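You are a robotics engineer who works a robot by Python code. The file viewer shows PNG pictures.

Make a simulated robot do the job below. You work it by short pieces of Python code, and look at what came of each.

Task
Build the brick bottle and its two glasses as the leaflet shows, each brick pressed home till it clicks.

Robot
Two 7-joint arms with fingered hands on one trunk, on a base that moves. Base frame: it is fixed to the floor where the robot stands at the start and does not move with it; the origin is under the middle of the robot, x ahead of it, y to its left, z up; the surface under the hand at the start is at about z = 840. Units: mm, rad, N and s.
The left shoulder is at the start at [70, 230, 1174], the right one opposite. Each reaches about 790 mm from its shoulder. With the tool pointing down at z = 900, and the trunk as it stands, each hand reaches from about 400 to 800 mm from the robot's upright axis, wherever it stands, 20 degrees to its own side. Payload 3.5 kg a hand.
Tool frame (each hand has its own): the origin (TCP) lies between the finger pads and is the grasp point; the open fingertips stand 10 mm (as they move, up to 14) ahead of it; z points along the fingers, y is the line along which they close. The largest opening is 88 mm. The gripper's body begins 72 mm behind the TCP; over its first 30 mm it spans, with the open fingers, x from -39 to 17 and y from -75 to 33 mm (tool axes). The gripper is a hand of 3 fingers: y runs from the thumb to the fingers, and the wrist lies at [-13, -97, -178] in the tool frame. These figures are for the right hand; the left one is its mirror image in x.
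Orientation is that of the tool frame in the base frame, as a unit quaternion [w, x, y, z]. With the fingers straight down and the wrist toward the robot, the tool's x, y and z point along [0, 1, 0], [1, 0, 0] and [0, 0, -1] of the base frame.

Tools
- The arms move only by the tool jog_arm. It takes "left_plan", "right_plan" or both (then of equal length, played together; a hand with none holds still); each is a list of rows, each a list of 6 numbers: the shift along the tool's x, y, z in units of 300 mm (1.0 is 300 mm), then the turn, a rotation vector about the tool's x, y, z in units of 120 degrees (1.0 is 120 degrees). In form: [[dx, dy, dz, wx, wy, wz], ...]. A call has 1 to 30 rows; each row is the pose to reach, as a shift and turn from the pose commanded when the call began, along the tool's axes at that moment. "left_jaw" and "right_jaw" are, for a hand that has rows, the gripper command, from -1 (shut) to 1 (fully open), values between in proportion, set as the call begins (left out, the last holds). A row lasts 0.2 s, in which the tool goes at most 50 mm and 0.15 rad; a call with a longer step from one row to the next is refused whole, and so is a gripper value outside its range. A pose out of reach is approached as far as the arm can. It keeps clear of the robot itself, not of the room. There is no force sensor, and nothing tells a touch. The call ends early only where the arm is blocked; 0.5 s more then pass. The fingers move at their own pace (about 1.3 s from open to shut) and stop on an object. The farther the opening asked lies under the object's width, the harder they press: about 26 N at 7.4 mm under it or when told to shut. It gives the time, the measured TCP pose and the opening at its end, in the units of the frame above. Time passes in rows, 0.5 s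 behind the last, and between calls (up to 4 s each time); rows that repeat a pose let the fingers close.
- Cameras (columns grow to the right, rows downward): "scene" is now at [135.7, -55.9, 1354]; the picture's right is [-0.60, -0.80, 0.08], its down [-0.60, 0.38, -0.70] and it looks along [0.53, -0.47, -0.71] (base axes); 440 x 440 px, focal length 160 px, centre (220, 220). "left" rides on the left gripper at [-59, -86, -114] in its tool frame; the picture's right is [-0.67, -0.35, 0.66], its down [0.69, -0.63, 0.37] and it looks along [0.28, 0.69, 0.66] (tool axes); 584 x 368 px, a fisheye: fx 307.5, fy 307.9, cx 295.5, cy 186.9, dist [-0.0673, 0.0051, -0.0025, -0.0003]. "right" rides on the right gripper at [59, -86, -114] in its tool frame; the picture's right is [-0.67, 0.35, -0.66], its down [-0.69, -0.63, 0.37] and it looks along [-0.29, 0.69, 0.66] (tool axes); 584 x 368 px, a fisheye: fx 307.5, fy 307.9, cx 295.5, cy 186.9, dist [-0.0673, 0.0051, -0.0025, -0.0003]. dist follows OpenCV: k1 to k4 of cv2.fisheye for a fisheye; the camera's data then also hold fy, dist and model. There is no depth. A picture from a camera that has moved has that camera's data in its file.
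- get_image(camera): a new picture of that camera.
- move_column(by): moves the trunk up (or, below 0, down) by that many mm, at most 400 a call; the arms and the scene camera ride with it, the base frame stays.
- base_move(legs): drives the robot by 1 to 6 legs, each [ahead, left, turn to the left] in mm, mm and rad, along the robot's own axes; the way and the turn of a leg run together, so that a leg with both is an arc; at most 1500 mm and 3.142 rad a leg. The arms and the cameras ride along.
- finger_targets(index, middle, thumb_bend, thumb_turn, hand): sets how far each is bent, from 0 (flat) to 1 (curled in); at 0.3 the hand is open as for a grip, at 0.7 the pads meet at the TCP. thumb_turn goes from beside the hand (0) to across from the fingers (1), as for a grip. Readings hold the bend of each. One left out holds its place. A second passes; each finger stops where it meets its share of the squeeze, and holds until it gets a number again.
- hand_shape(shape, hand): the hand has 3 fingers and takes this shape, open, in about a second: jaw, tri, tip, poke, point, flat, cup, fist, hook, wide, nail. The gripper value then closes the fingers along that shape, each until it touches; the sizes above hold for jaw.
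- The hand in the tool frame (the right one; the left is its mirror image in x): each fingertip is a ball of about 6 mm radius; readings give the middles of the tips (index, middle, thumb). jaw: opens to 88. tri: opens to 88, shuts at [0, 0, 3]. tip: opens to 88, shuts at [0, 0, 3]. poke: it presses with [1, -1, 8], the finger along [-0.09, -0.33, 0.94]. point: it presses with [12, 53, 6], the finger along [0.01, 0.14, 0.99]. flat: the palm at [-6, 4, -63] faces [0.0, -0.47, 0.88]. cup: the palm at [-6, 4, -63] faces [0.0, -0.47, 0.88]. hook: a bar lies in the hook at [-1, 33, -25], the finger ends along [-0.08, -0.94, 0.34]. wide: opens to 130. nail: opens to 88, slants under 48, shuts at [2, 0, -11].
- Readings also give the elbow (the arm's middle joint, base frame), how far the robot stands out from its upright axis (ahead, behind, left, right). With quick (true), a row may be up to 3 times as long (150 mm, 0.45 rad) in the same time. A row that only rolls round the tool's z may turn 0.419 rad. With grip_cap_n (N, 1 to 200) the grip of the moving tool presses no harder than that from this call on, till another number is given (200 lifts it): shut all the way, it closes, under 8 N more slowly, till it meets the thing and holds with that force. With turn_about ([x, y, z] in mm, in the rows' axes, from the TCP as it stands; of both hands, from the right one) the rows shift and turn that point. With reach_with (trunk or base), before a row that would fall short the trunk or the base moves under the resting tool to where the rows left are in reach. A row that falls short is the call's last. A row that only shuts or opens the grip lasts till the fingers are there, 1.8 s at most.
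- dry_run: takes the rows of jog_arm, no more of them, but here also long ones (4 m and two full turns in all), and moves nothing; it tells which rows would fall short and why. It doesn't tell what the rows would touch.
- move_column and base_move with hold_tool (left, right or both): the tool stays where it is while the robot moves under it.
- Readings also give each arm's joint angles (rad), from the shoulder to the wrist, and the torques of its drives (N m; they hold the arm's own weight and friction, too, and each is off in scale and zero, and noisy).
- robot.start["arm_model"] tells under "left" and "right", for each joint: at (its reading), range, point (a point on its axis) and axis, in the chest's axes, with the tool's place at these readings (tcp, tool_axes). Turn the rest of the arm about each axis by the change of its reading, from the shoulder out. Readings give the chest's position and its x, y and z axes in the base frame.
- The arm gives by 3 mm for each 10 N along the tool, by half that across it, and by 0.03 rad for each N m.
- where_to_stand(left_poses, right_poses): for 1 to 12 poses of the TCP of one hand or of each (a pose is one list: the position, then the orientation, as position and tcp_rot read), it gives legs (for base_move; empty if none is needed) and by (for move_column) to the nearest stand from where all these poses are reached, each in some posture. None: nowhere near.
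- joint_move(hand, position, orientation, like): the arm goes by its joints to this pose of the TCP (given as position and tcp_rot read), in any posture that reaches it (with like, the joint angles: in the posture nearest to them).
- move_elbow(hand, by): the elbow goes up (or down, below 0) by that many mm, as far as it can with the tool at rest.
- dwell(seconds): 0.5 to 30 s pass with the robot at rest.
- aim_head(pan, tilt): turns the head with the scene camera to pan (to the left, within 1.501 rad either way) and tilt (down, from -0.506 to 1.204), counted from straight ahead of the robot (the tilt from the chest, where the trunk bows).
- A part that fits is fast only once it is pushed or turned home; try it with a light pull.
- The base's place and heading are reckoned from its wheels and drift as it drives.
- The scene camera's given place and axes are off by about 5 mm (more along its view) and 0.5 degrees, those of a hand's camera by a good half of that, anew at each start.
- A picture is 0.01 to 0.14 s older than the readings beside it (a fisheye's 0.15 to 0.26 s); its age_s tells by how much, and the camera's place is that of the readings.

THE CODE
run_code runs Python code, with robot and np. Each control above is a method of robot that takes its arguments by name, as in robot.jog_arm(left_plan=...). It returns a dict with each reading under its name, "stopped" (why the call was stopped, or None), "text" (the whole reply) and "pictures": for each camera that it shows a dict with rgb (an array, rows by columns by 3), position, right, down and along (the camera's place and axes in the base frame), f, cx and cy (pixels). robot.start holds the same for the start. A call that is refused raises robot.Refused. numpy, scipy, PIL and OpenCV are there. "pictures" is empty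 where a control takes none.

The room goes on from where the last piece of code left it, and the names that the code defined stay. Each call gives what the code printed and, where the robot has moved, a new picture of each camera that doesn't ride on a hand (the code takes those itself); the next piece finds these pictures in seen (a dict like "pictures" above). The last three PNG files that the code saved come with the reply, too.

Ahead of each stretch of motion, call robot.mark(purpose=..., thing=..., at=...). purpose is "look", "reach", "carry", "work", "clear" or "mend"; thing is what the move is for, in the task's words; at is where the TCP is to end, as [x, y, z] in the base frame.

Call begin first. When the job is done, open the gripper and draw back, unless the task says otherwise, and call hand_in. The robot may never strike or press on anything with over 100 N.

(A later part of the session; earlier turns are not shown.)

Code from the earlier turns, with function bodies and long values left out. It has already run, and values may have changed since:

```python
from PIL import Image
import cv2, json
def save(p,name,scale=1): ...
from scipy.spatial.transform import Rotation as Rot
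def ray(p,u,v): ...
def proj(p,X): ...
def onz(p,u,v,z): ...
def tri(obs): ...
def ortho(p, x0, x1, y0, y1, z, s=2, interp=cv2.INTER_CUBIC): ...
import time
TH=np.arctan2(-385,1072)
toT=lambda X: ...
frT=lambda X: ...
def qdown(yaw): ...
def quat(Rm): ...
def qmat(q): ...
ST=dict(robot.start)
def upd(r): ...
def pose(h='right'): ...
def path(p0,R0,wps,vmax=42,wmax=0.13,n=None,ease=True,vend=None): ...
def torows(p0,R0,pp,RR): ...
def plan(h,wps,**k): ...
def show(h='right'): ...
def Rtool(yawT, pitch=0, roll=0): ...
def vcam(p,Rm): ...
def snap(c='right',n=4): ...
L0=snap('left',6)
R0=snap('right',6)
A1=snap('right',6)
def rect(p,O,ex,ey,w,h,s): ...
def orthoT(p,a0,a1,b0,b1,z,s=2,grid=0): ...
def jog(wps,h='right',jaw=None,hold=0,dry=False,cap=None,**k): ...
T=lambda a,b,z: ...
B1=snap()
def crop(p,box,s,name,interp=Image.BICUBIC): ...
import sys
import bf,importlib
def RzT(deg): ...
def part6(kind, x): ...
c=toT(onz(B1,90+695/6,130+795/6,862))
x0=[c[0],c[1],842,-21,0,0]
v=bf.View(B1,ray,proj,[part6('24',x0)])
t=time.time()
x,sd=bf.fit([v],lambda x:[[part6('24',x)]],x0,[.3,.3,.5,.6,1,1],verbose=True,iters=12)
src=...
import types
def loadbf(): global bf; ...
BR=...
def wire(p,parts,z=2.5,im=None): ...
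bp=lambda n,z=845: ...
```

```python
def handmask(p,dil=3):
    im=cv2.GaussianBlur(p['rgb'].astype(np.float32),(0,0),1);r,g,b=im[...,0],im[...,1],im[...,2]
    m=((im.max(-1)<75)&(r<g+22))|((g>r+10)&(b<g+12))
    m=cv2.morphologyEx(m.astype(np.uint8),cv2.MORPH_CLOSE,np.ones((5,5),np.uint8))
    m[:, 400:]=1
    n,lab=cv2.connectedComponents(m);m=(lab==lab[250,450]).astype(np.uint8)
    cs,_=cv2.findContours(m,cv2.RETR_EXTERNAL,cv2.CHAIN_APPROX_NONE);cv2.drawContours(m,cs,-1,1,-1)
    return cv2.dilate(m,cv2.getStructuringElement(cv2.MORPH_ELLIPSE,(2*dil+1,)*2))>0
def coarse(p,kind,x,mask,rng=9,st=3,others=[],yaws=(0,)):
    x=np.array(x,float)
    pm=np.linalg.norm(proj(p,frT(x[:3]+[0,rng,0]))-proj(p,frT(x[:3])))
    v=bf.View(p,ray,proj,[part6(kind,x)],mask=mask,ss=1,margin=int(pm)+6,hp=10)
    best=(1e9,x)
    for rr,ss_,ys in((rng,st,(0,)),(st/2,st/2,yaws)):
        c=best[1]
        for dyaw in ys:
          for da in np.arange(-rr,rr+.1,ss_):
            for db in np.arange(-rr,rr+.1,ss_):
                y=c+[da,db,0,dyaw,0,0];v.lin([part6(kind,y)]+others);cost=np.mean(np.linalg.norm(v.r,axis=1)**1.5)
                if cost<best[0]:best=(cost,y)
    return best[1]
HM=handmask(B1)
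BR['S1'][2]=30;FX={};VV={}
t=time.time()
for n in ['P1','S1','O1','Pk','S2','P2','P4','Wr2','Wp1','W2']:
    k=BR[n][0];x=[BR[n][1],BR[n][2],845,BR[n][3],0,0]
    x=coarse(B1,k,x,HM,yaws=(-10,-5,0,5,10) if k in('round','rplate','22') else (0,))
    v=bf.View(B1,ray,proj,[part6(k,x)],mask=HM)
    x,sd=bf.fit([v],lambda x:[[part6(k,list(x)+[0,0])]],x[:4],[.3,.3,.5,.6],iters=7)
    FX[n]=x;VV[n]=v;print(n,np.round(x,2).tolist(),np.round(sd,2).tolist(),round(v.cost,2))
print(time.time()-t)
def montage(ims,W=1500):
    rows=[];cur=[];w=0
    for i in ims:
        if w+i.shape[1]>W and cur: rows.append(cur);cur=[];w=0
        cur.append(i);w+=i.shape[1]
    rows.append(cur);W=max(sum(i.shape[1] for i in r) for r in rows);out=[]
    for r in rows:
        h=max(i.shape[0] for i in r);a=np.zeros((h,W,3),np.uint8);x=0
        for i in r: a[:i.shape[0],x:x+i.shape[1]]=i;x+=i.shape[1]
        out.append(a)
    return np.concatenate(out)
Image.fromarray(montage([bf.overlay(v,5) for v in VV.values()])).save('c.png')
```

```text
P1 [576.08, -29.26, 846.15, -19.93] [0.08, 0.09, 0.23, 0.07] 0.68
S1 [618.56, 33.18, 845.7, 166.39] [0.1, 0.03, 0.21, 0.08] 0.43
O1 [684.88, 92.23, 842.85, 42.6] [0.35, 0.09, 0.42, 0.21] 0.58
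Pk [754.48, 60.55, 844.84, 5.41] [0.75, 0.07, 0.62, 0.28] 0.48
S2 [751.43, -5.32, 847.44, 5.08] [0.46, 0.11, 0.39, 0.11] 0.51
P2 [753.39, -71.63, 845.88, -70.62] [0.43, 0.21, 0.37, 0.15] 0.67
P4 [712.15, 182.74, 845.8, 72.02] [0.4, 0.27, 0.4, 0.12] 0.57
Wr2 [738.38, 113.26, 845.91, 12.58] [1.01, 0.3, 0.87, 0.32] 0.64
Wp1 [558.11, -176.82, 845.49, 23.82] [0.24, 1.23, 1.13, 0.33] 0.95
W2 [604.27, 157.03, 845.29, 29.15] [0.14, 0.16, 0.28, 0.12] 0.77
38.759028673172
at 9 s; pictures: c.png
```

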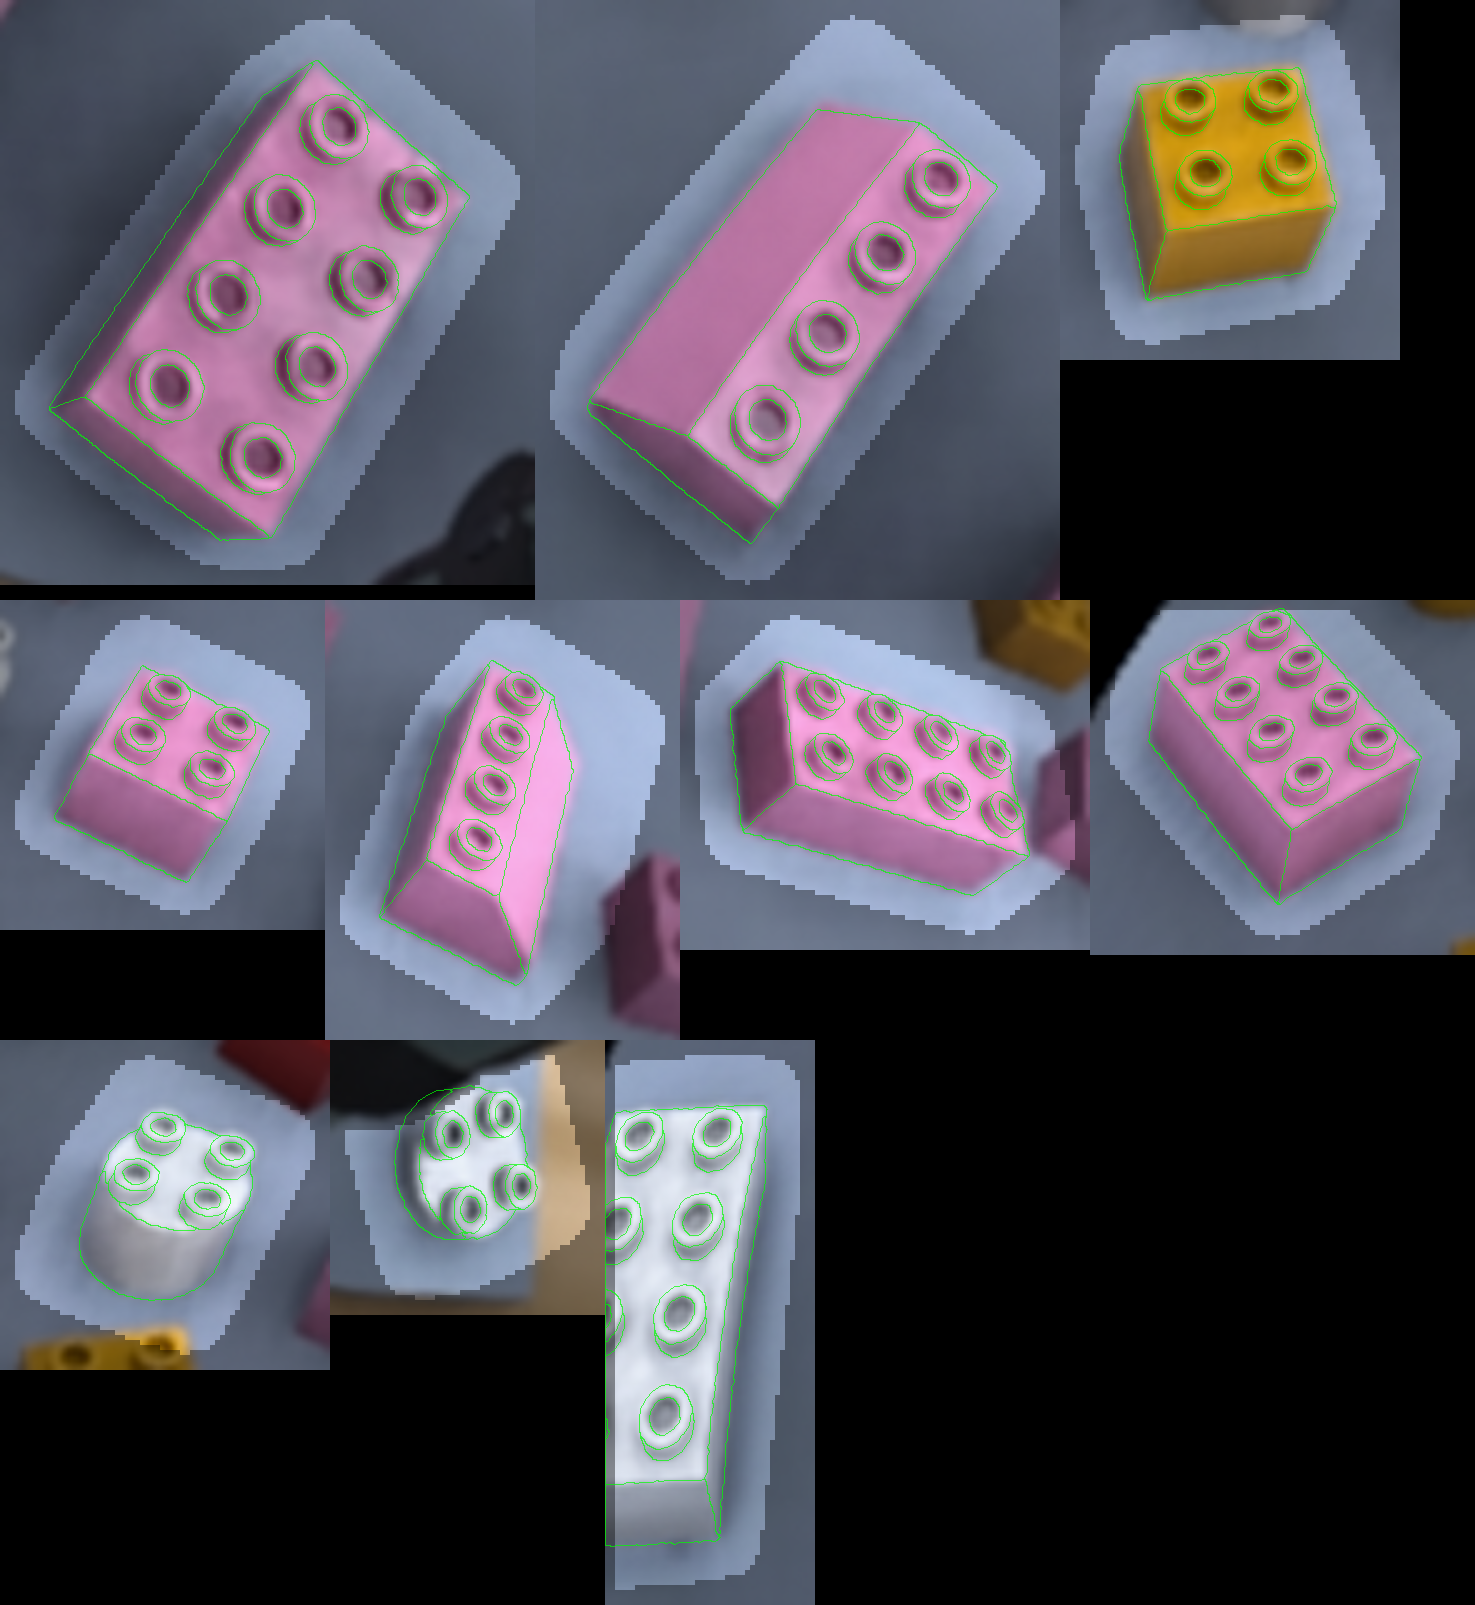

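```python
D0=dict(bf.DIM);names=['H','ro','ri','hs','gap','sig','lip']
for n in ['P1','S1','O1','P4','P2','W2']:
    k=BR[n][0]
    def f(x):
        bf.DIM.update(dict(zip(names,map(float,x[4:]))));bf.DIM['hd']=bf.DIM['hs'];return [[part6(k,list(x[:4])+[0,0])]]
    x0=list(FX[n])+[D0[q] for q in names]
    x,sd=bf.fit([VV[n]],f,x0,[.3,.3,.5,.6,.5,.3,.3,.4,.3,.15,.6],iters=6,prior=(x0,[9,9,9,9,2,1,1,1,1,.5,2]))
    print(n,np.round(x,2).tolist(),round(VV[n].cost,2));bf.DIM.update(D0)
p,Rm=pose();print(ST['right_fingertips'])
im=cv2.resize(B1['rgb'],None,fx=6,fy=6,interpolation=cv2.INTER_CUBIC)
for tip in ST['right_fingertips']:
    X=p+Rm@np.array(tip);uv=(proj(B1,X)+.5)*6-.5;d=ray(B1,*proj(B1,X));e1=np.cross(d,[0,0,1]);e1/=np.linalg.norm(e1);e2=np.cross(d,e1)
    an=np.linspace(0,6.3,30)[:,None];c=(proj(B1,X+6*(np.cos(an)*e1+np.sin(an)*e2))+.5)*6-.5
    cv2.polylines(im,[c.round().astype(np.int32)],False,(0,255,0),1)
im=(255*(im/255.)**.6).astype(np.uint8)
Image.fromarray(im[140*6:360*6,190*6:400*6]).save('c.png')
```

```text
P1 [575.64, -28.76, 841.2, -19.88, 24.85, 4.59, 2.99, 4.11, 0.37, 0.85, 3.4] 0.61
S1 [618.5, 33.13, 843.54, 166.43, 20.93, 4.68, 2.98, 3.99, 0.22, 0.79, 8.05] 0.39
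O1 [681.5, 91.34, 846.83, 42.8, 18.89, 4.4, 3.25, 3.94, 0.55, 1.15, 3.4] 0.51
P4 [712.73, 183.12, 844.67, 72.07, 19.64, 4.97, 2.71, 3.91, 0.16, 0.77, 3.4] 0.55
P2 [753.51, -71.55, 845.39, -70.58, 19.33, 4.62, 3.25, 4.08, 0.27, 0.88, 3.4] 0.64
W2 [604.31, 157.02, 836.91, 29.04, 27.13, 4.82, 2.88, 4.15, 0.12, 0.65, 3.4] 0.67
[[4.9, 49.1, 2.3], [-8.8, 50.3, 3.0], [-0.1, -50.3, 1.7]]
at 9 s; pictures: c.png
```

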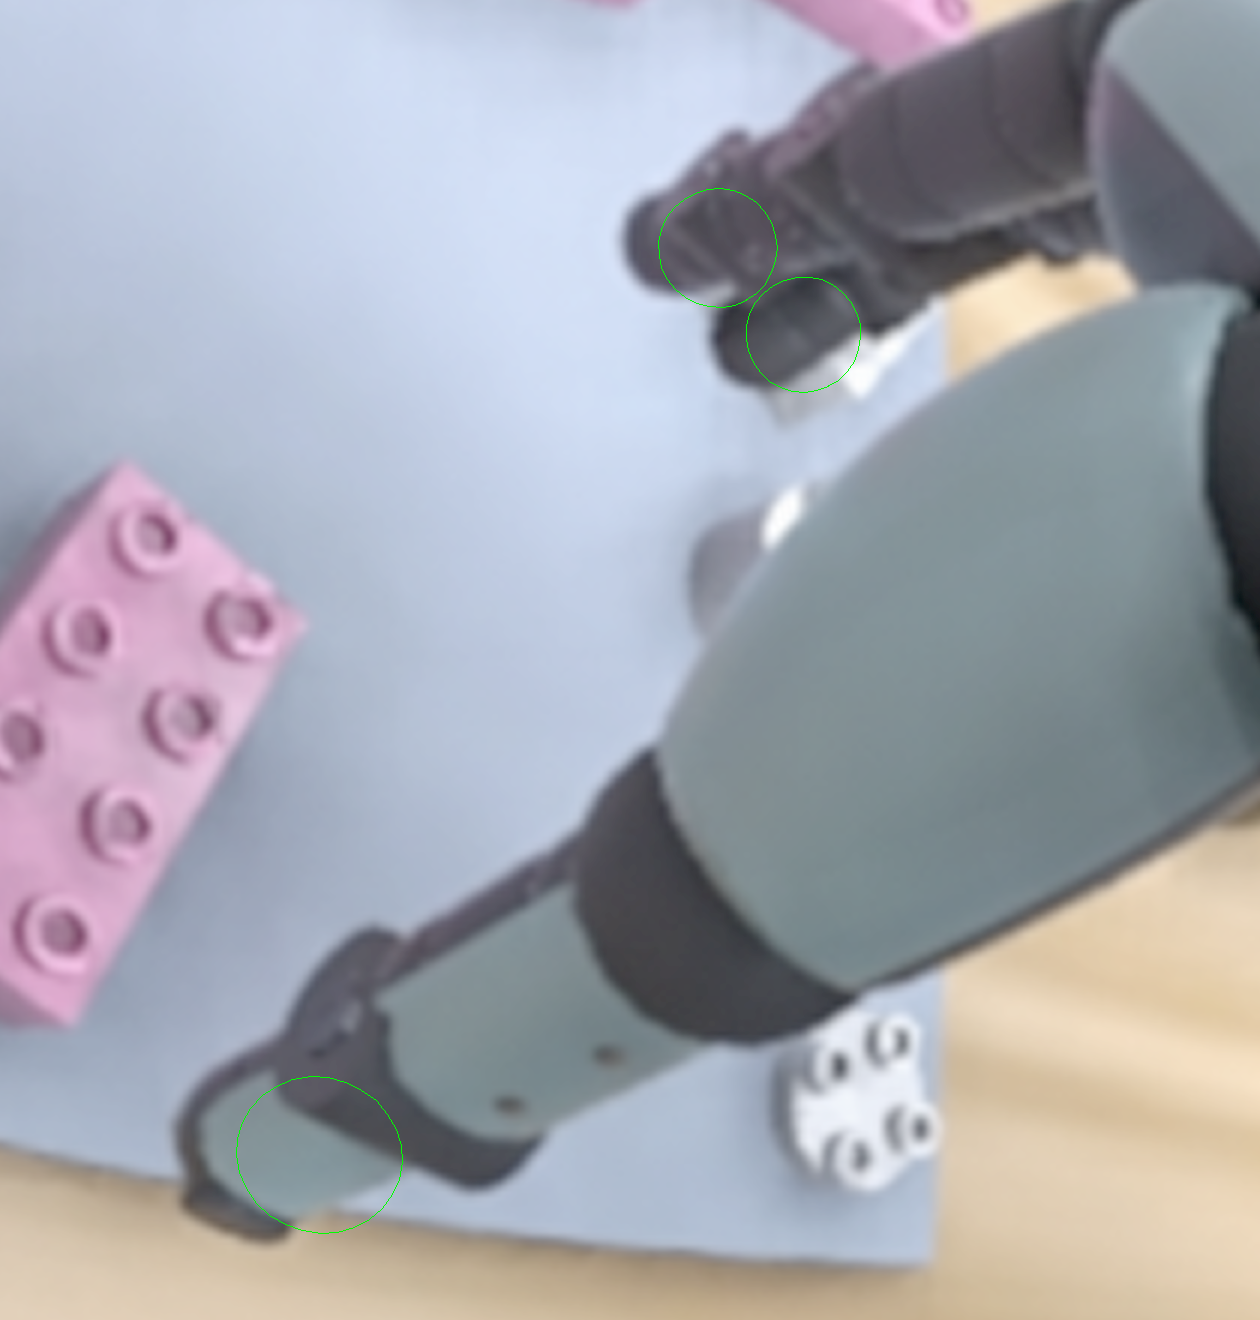

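```python
bf.DIM.update(ro=4.7,ri=3.0,hs=4.0,hd=4.0,gap=0.2,sig=0.82,lip=4.0);D0=dict(bf.DIM)
x,sd=bf.fit([VV['P1']],lambda x:[[part6('24',list(x)+[0,0])]],FX['P1'],[.3,.3,.5,.6],iters=5);print(np.round(x,2).tolist());FX['P1']=x
Rg=Rtool(x[3]);pg=frT([x[0],x[1],882])+Rg@np.array([-1,1,0])
jog([(pg,Rg)],vmax=30);show()
B2=snap();save(B2,'r.png',2)
v=bf.View(B2,ray,proj,[part6('24',list(x)+[0,0])],mask=handmask(B2))
x2,sd=bf.fit([v],lambda x:[[part6('24',list(x)+[0,0])]],x,[.2,.2,.3,.5],iters=7);print(np.round(x2,2).tolist(),np.round(sd,2).tolist(),v.cost)
print(toT(B1['position']),toT(B2['position']))
Image.fromarray(bf.overlay(v,6)).save('c.png')
```

```text
[575.9, -29.07, 846.24, -19.89]
right t=9.7 pos [ 531.9 -223.3  882.8] T [576.1 -30.4 882.8] yawT -19.9 z-axis [   -4.    -2. -1000.] open 87.8 q [1.019, 0.873, -0.909, 1.873, 1.37, -2.231, 2.478] base [1.5, 1.6, 0.0]
[576.44, -30.17, 844.01, -20.52] [0.18, 0.21, 0.34, 0.15] 1.1927337412891084
[ 514.1   48.9 1059.3] [517.5  55.6 994.9]
at 10 s; pictures: scene, r.png, c.png
```

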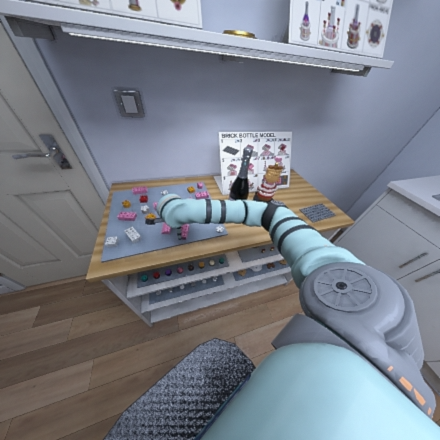

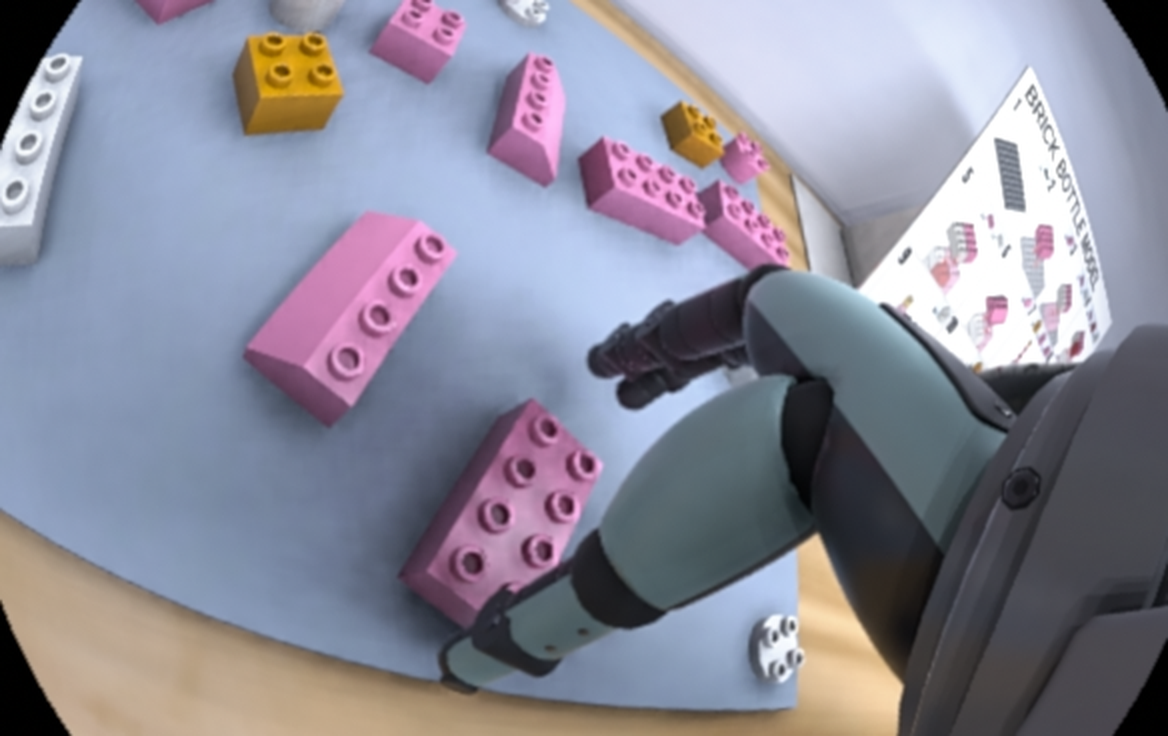

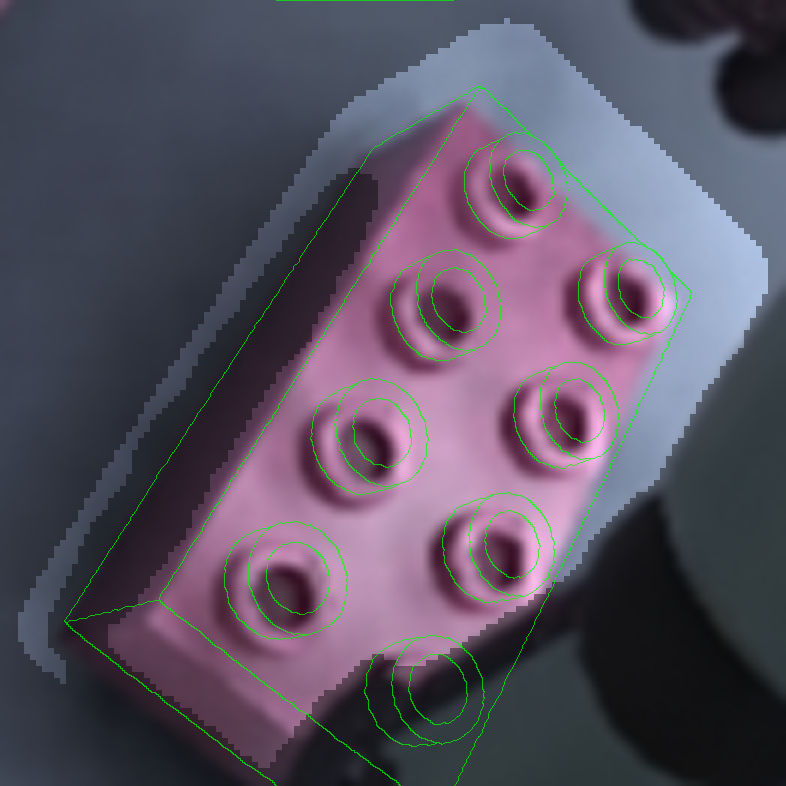

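```python
for i in range(3):
    r=robot.get_image(camera='right');print(r['text'][:600] if i==0 else '',r.keys() if i==0 else '',r['pictures']['right']['position'],r['pictures']['right']['along'].tolist())
x0=coarse(B2,'24',list(x)+[0,0],HM,rng=4,st=2)
v=bf.View(B2,ray,proj,[part6('24',x0)],mask=HM)
x2,sd=bf.fit([v],lambda x:[[part6('24',list(x)+[0,0])]],x0[:4],[.2,.2,.3,.5],iters=7);print(np.round(x2,2).tolist(),np.round(sd,2).tolist(),v.cost)
Image.fromarray(bf.overlay(v,6)).save('c.png')
for n in ['S1','O1','S2','P2']:
    k=BR[n][0];xa,_=bf.fit([VV[n]],lambda x:[[part6(k,list(x)+[0,0])]],FX[n],[.3,.3,.5,.6],iters=5);FX[n]=xa
    x0=coarse(B2,k,list(xa)+[0,0],HM,rng=4,st=2)
    v=bf.View(B2,ray,proj,[part6(k,x0)],mask=HM)
    xb,sd=bf.fit([v],lambda x:[[part6(k,list(x)+[0,0])]],x0[:4],[.2,.2,.3,.5],iters=7);print(n,np.round(xa,2).tolist(),np.round(xb,2).tolist(),v.cost)
```

```text
taken dict_keys(['stopped', 'text', 'taken', 'pictures']) [ 505.8 -122.6  994.9] [0.3495, -0.6647, -0.6603]
  [ 505.8 -122.6  994.9] [0.3495, -0.6647, -0.6603]
  [ 505.8 -122.6  994.9] [0.3495, -0.6647, -0.6603]
[574.99, -29.61, 842.83, -19.74] [0.05, 0.06, 0.1, 0.04] 0.6303067430392845
S1 [618.4, 33.19, 845.53, 166.41] [617.01, 32.93, 843.17, 166.44] 0.4057781250559252
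O1 [684.12, 92.02, 843.55, 42.76] [683.28, 91.86, 841.31, 42.72] 0.5508737085010745
S2 [751.83, -5.37, 846.79, 5.15] [750.79, -5.39, 844.07, 5.04] 0.646283817232002
P2 [753.54, -71.61, 845.54, -70.67] [753.59, -72.22, 842.74, -70.65] 0.819123840478918
at 10 s; pictures: c.png
```

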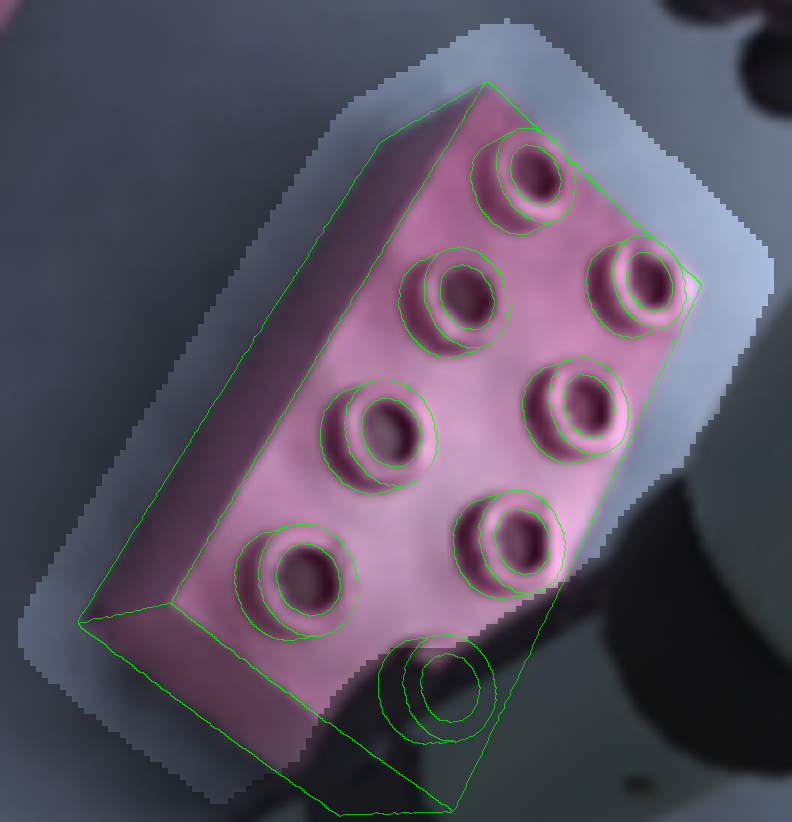

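```python
def camtool(p):
    st=p['st'];P=np.array(st['right_position']);Rm=qmat(st['right_tcp_rot'])
    return Rm.T@(p['position']-P),np.array([p['right'],p['down'],p['along']])@Rm
cs=[camtool(p) for p in [R0,A1,B1,B2]]
for c in cs: print(np.round(c[0],2).tolist(),np.round(c[1],4).tolist())
Rl=np.array([L0['right'],L0['down'],L0['along']])@qmat(L0['st']['left_tcp_rot']);print(np.round(Rl,4).tolist())
U,_,Vt=np.linalg.svd(np.mean([c[1] for c in cs],0));CAMR=U@Vt;CAMP=np.array([59,-86,-114.])
def intool(p,part):
    A=np.array([p['right'],p['down'],p['along']]);k,pos,Rm=part
    return CAMP+CAMR.T@A@(pos-p['position']),CAMR.T@A@Rm
print(intool(B2,part6('24',list(x2)+[0,0])))
print(robot.dry_run(right_plan=[[0,0,0,0,0,0]])['text'])
```

```text
[59.12, -85.0, -114.73] [[-0.6684, 0.349, -0.6568], [-0.6861, -0.6303, 0.3633], [-0.2872, 0.6935, 0.6607]]
[59.43, -85.73, -115.15] [[-0.6705, 0.3511, -0.6535], [-0.6868, -0.627, 0.3677], [-0.2806, 0.6955, 0.6615]]
[61.1, -84.99, -114.31] [[-0.671, 0.3492, -0.654], [-0.6843, -0.6314, 0.3648], [-0.2855, 0.6924, 0.6627]]
[60.42, -84.58, -112.18] [[-0.6724, 0.3454, -0.6546], [-0.6828, -0.6311, 0.3683], [-0.2859, 0.6946, 0.6602]]
[[-0.67, -0.3503, 0.6544], [0.6869, -0.6268, 0.3678], [0.2814, 0.6959, 0.6606]]
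(array([-0.9, -2.8, 38.2]), array([[-1.,  0., -0.],
       [ 0.,  1.,  0.],
       [ 0.,  0., -1.]]))
every row is in reach
right fingertips at the last pose, as now bent (base frame): [[574.0, -251.0, 880.0], [566.0, -262.0, 879.0], [495.0, -191.0, 880.0]]
at 10 s; pictures: scene
```

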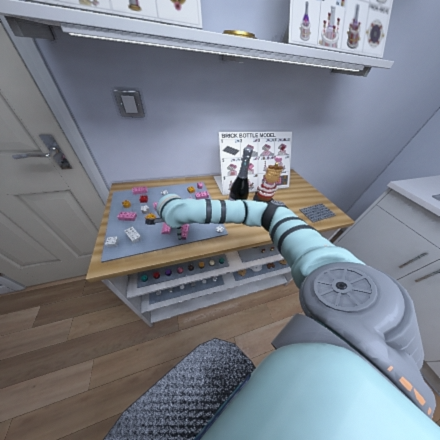

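```python
def rel(d,rv=(0,0,0),n=2,jaw=None,hold=0,cap=None,h='right',**k):
    row=np.r_[np.array(d,float)/300,np.radians(rv)/(2*np.pi/3)]
    fr={1:[1],2:[.65,1],3:[.45,.85,1]}.get(n) or list((1-np.cos(np.pi*np.arange(1,n+1)/n))/2)
    rows=[list(map(float,row*f)) for f in fr]+[list(map(float,row))]*hold
    a={h+'_plan':rows};a.update(k)
    if jaw is not None:a[h+'_jaw']=float(jaw)
    if cap is not None:a['grip_cap_n']=cap
    return upd(robot.jog_arm(**a))
J=lambda mm: mm/44-1
rel([-0.5,-2,17.5],n=2,jaw=J(78));show();print(ST['right_fingertips'])
rel([0,0,0],n=1,jaw=-1);show();print(ST['right_fingertips'],ST['right_bend'])
G1=snap();crop(G1,(160,120,400,360),5,'c.png')
```

```text
right t=10.6 pos [ 531.2 -221.8  865.7] T [574.9 -29.2 865.7] yawT -19.9 z-axis [   -2.    -1. -1000.] open 77.7 q [0.991, 0.857, -0.925, 1.859, 1.311, -2.189, 2.463] base [1.5, 1.6, 0.0]
[[4.6, 41.1, 3.9], [-9.3, 45.1, 2.8], [0.3, -37.9, 3.6]]
right t=11.9 pos [ 531.5 -222.5  865.3] T [575.4 -29.8 865.3] yawT -19.9 z-axis [    1.    -2. -1000.] open 54.0 q [0.993, 0.859, -0.925, 1.861, 1.311, -2.19, 2.463] base [1.5, 1.6, 0.0]
[[5.3, 31.6, 2.9], [-9.2, 31.0, 3.3], [0.2, -37.0, 1.9]] [0.46, 0.47, 0.44, 0.99]
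at 12 s; pictures: scene, c.png
```

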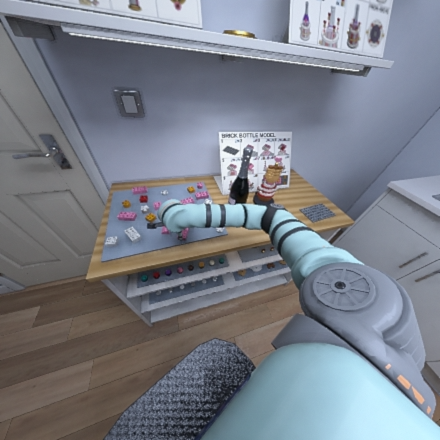

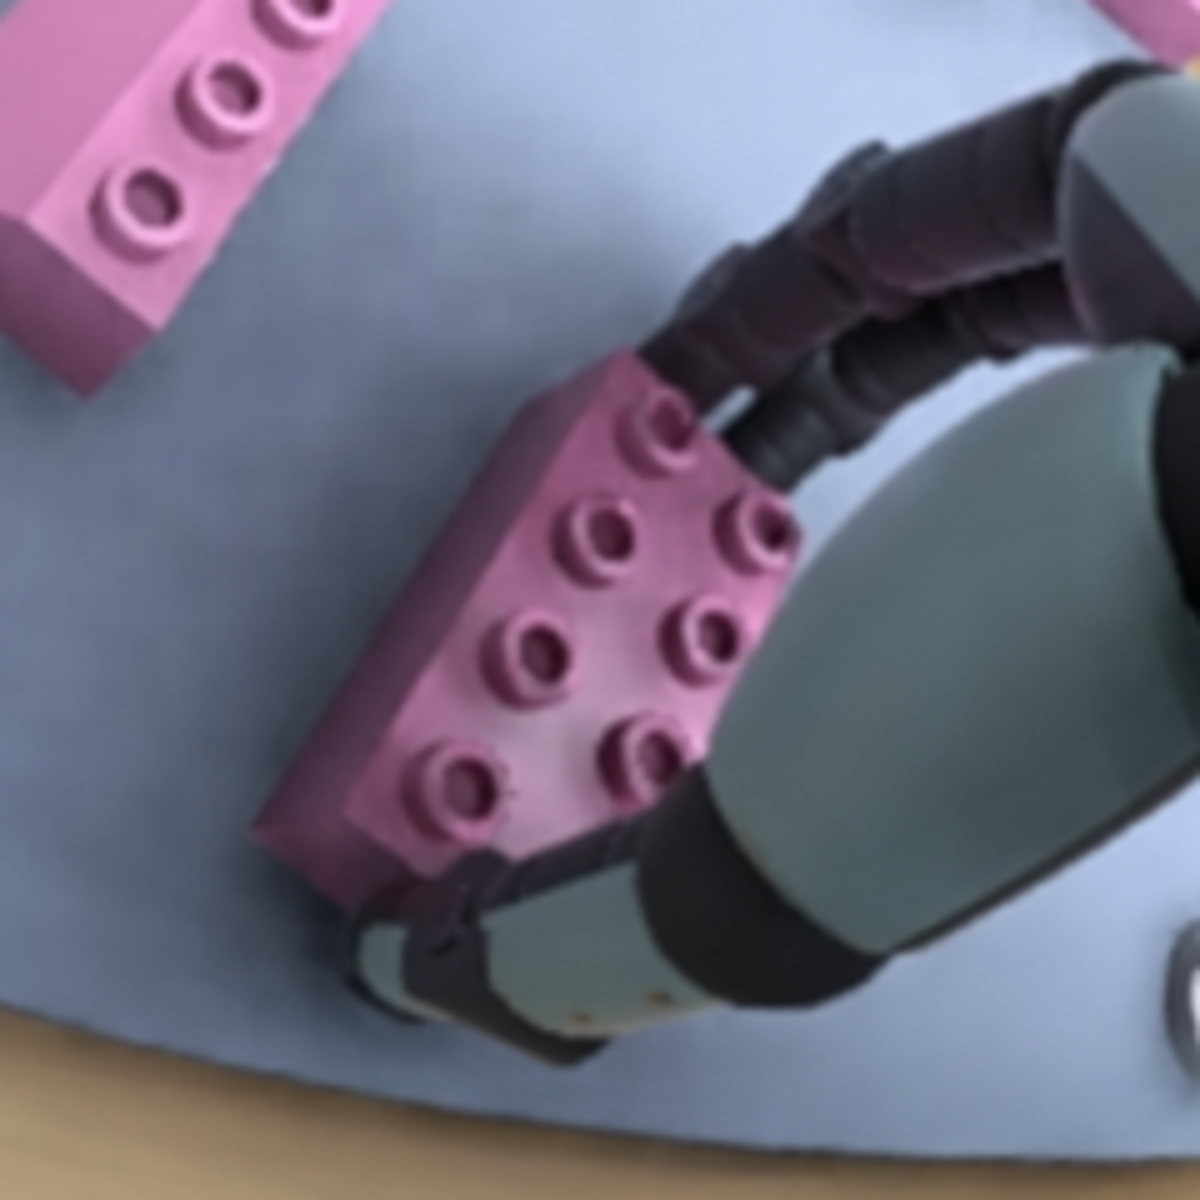

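```python
def tc(p):
    c=dict(p);c.update(position=CAMP.copy(),right=CAMR[0],down=CAMR[1],along=CAMR[2]);return c
FL=np.diag([-1.,1,-1])
def tp(kind,x): # in tool frame: x,y,z of bottom centre, rotation about tool z,x,y (deg)
    return (kind,np.array(x[:3],float),Rot.from_rotvec(np.radians([x[4],x[5],0])).as_matrix()@Rot.from_euler('z',x[3],degrees=True).as_matrix()@FL)
def handmask2(p,dil=3):
    im=cv2.GaussianBlur(p['rgb'].astype(np.float32),(0,0),1);r,g,b=im[...,0],im[...,1],im[...,2]
    m=((im.max(-1)<50))|((g>r+10)&(b<g+12))
    m=cv2.morphologyEx(m.astype(np.uint8),cv2.MORPH_CLOSE,np.ones((5,5),np.uint8))
    m[:, 400:]=1
    n,lab=cv2.connectedComponents(m);m=(lab==lab[250,450]).astype(np.uint8)
    return cv2.dilate(m,cv2.getStructuringElement(cv2.MORPH_ELLIPSE,(2*dil+1,)*2))>0
def polymask(polys,off=(160,120),s=5,dil=2):
    m=np.zeros((368,584),np.uint8)
    for P in polys: cv2.fillPoly(m,[np.round(np.array(P)/s+off).astype(np.int32)],1)
    return cv2.dilate(m,cv2.getStructuringElement(cv2.MORPH_ELLIPSE,(2*dil+1,)*2))>0
HM64=polymask([[(345,940),(385,895),(440,875),(480,845),(515,860),(640,815),(700,760),(730,680),(800,560),(900,460),(1000,390),(1130,340),(2100,340),(2100,1200),(1200,760),(890,960),(810,1012),(720,1005),(570,1070),(420,1025),(370,1005)],
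 [(640,352),(690,285),(740,243),(790,225),(870,140),(900,152),(1060,85),(1130,55),(2100,55),(2100,400),(1080,350),(930,385),(860,450),(790,490),(722,435),(700,415)]])
c=tc(G1);x0=[-.4,-.8,20.7,0,0,0]
v=bf.View(c,ray,proj,[tp('24',x0)],mask=HM64)
xg,sd=bf.fit([v],lambda x:[[tp('24',x)]],x0,[.15,.15,.2,.4,.6,.8],iters=10);print(np.round(xg,2).tolist(),np.round(sd,2).tolist(),v.cost)
def tips(c,im,z,T=None):
    for tip in (T or c['st']['right_fingertips']):
        X=np.array(tip,float);d=X-CAMP;d/=np.linalg.norm(d);e1=np.cross(d,[0,0,1]);e1/=np.linalg.norm(e1);e2=np.cross(d,e1)
        an=np.linspace(0,6.3,30)[:,None];q=(proj(c,X+6*(np.cos(an)*e1+np.sin(an)*e2))+.5)*z-.5
        cv2.polylines(im,[q.round().astype(np.int32)],False,(255,0,0),1)
    return im
im=tips(c,wire(c,[tp('24',xg)],5),5);im=(255*(im/255.)**.7).astype(np.uint8)
Image.fromarray(im[600:1800,800:2000]).save('c.png')
print(ST['text'])
```

```text
[-0.73, -1.68, 20.49, 0.9, -1.01, 0.05] [0.22, 0.44, 0.43, 0.16, 0.36, 0.31] 0.9705386450732404
clock: 11.9
left_position: [329.1, 301.5, 1130.2]
left_tcp_rot: [0.001, 0.707, 0.707, -0.001]
left_opening: 87.8
left_shape: jaw
left_bend: [0.3, 0.3, 0.3, 0.97]
left_fingertips: [[-6.0, 49.2, 2.5], [8.9, 50.1, 3.1], [-0.1, -50.3, 0.6]]
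left_joint angles: [1.108, 2.356, -0.513, 2.513, 2.225, -1.133, 1.134]
left_joint torques: [1.75, 4.28, 2.89, -3.44, -0.1, 0.19, 0.07]
left_elbow: [-6.6, 477.3, 1318.9]
right_position: [531.5, -222.5, 865.3]
right_tcp_rot: [0.001, 0.905, 0.425, 0.0]
right_opening: 54.0
right_shape: jaw
right_bend: [0.46, 0.47, 0.44, 0.99]
right_fingertips: [[5.3, 31.6, 2.9], [-9.2, 31.0, 3.3], [0.2, -37.0, 1.9]]
right_joint angles: [0.993, 0.859, -0.925, 1.861, 1.311, -2.19, 2.463]
right_joint torques: [9.92, 3.37, 3.66, 2.11, -0.04, -0.02, 0.09]
right_elbow: [286.6, -410.4, 1033.3]
right joints allow a turn about the tool's z of: [0.349, -5.76]
trunk travel left (down, up): [-225.0, 230.0]
robot x, y, heading: [1.5, 1.6, 0.0]
stands out: [577.0, 230.0, 553.0, 480.0]
chest position: [14.5, 0.8, 1148.7]
chest axes: [[0.99, -0.0001, -0.1412], [0.0, 1.0, -0.0004], [0.1412, 0.0004, 0.99]]
head pan, tilt: [-0.651, 0.677]
at 12 s; pictures: c.png
```

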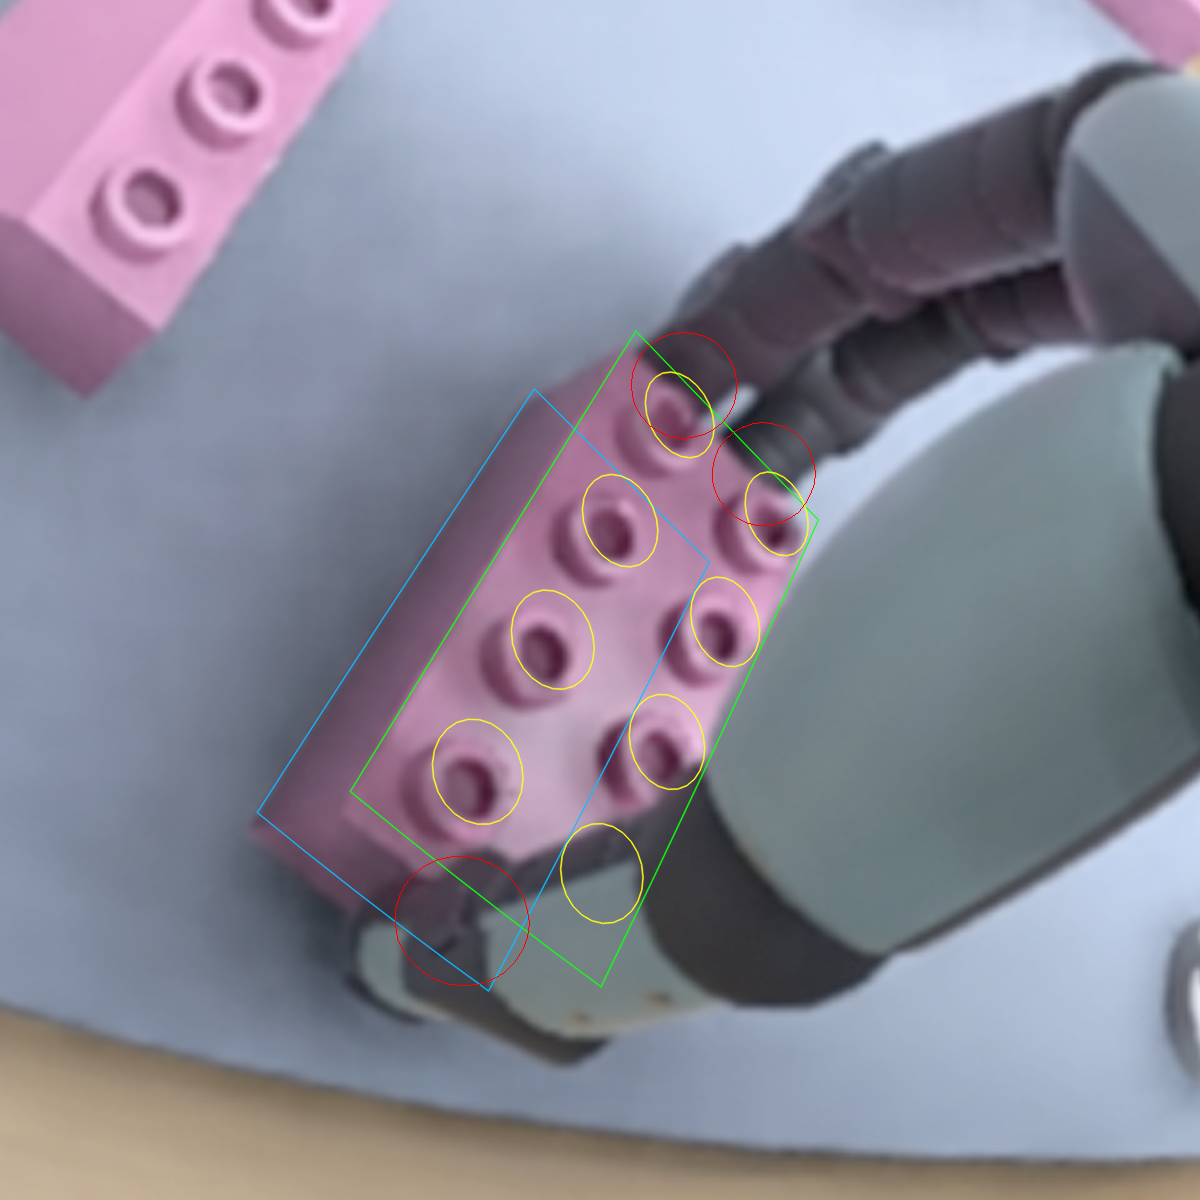

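```python
src=src.replace("hp=4.0,roi=None):","hp=4.0,roi=None,blur=0):").replace("s.p=p;s.proj=proj;s.ss=ss;s.hp=hp","s.p=p;s.proj=proj;s.ss=ss;s.hp=hp;s.blur=blur")
src=src.replace("s.I=p['rgb'][s.y0:s.y1,s.x0:s.x1].astype(np.float32)","s.I=p['rgb'].astype(np.float32)\n        if blur: s.I=cv2.GaussianBlur(s.I,(0,0),blur)\n        s.I=s.I[s.y0:s.y1,s.x0:s.x1].copy()")
src=src.replace("return cv2.GaussianBlur(a,(0,0),DIM['sig'])","return cv2.GaussianBlur(a,(0,0),float(np.hypot(DIM['sig'],s.blur)))")
loadbf()
def search(c,f,x,mask,rng,st,roi=None):
    # grid over the first two parameters
    x=np.array(x,float);e=np.zeros(len(x));e[1]=rng
    pm=np.linalg.norm(proj(c,f(x+e)[0][1])-proj(c,f(x)[0][1]))
    v=bf.View(c,ray,proj,f(x),mask=mask,ss=1,margin=int(pm)+6,hp=8,roi=roi(x) if roi else None)
    best=(1e9,x)
    for rr,s_ in((rng,st),(st/2,st/2)):
        c0=best[1]
        for da in np.arange(-rr,rr+.01,s_):
            for db in np.arange(-rr,rr+.01,s_):
                y=c0.copy();y[0]+=da;y[1]+=db;v.lin(f(y));cost=np.mean(np.linalg.norm(v.r,axis=1)**1.3)
                if cost<best[0]:best=(cost,y)
    return best[1]
def ffit(c,f,x0,step,mask,rng=4,st=2,prior=None,roi=None,iters=6,ss=3,verbose=False):
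    x=search(c,f,x0,mask,rng,st,roi) if rng else np.array(x0,float)
    v=bf.View(c,ray,proj,f(x),mask=mask,ss=2 if ss>2 else 1,blur=1.2,hp=6,roi=roi(x) if roi else None)
    x,sd=bf.fit([v],lambda x:[f(x)],x,np.array(step)*2,iters=4,prior=prior,verbose=verbose)
    v=bf.View(c,ray,proj,f(x),mask=mask,ss=ss,margin=5,roi=roi(x) if roi else None)
    x,sd=bf.fit([v],lambda x:[f(x)],x,step,iters=iters,prior=prior,verbose=verbose)
    return x,sd,v
S6=[.15,.15,.2,.4,.6,.8]
t=time.time()
xg,sd,v=ffit(c,lambda x:[tp('24',x)],[-.4,-.8,20.7,0,0,0],S6,HM64,verbose=True);print(np.round(xg,2).tolist(),np.round(sd,2).tolist(),v.cost,time.time()-t)
im=tips(c,wire(c,[tp('24',xg)],5),5);im=(255*(im/255.)**.7).astype(np.uint8)
Image.fromarray(im[600:1800,800:2000]).save('c.png')
```

```text
0 [-0.59, -4.13, 20.52, 0.63, -0.08, -0.08] [0.743]
1 [-0.31, -4.72, 19.91, 0.91, 0.2, -0.01] [0.673]
2 [-0.17, -4.94, 19.66, 0.97, 0.28, 0.05] [0.666]
3 [-0.05, -5.13, 19.45, 1.0, 0.34, 0.09] [0.665]
0 [-0.14, -5.07, 19.49, 1.05, 0.38, 0.02] [0.631]
1 [-0.31, -4.83, 19.72, 1.01, 0.23, -0.08] [0.62]
2 [-0.41, -4.71, 19.84, 0.98, 0.15, -0.14] [0.617]
3 [-0.43, -4.65, 19.89, 0.97, 0.11, -0.13] [0.617]
[-0.43, -4.65, 19.89, 0.97, 0.11, -0.13] [0.11, 0.19, 0.2, 0.07, 0.15, 0.13] 0.6169831438836385 13.738739490509033
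at 12 s; pictures: c.png
```

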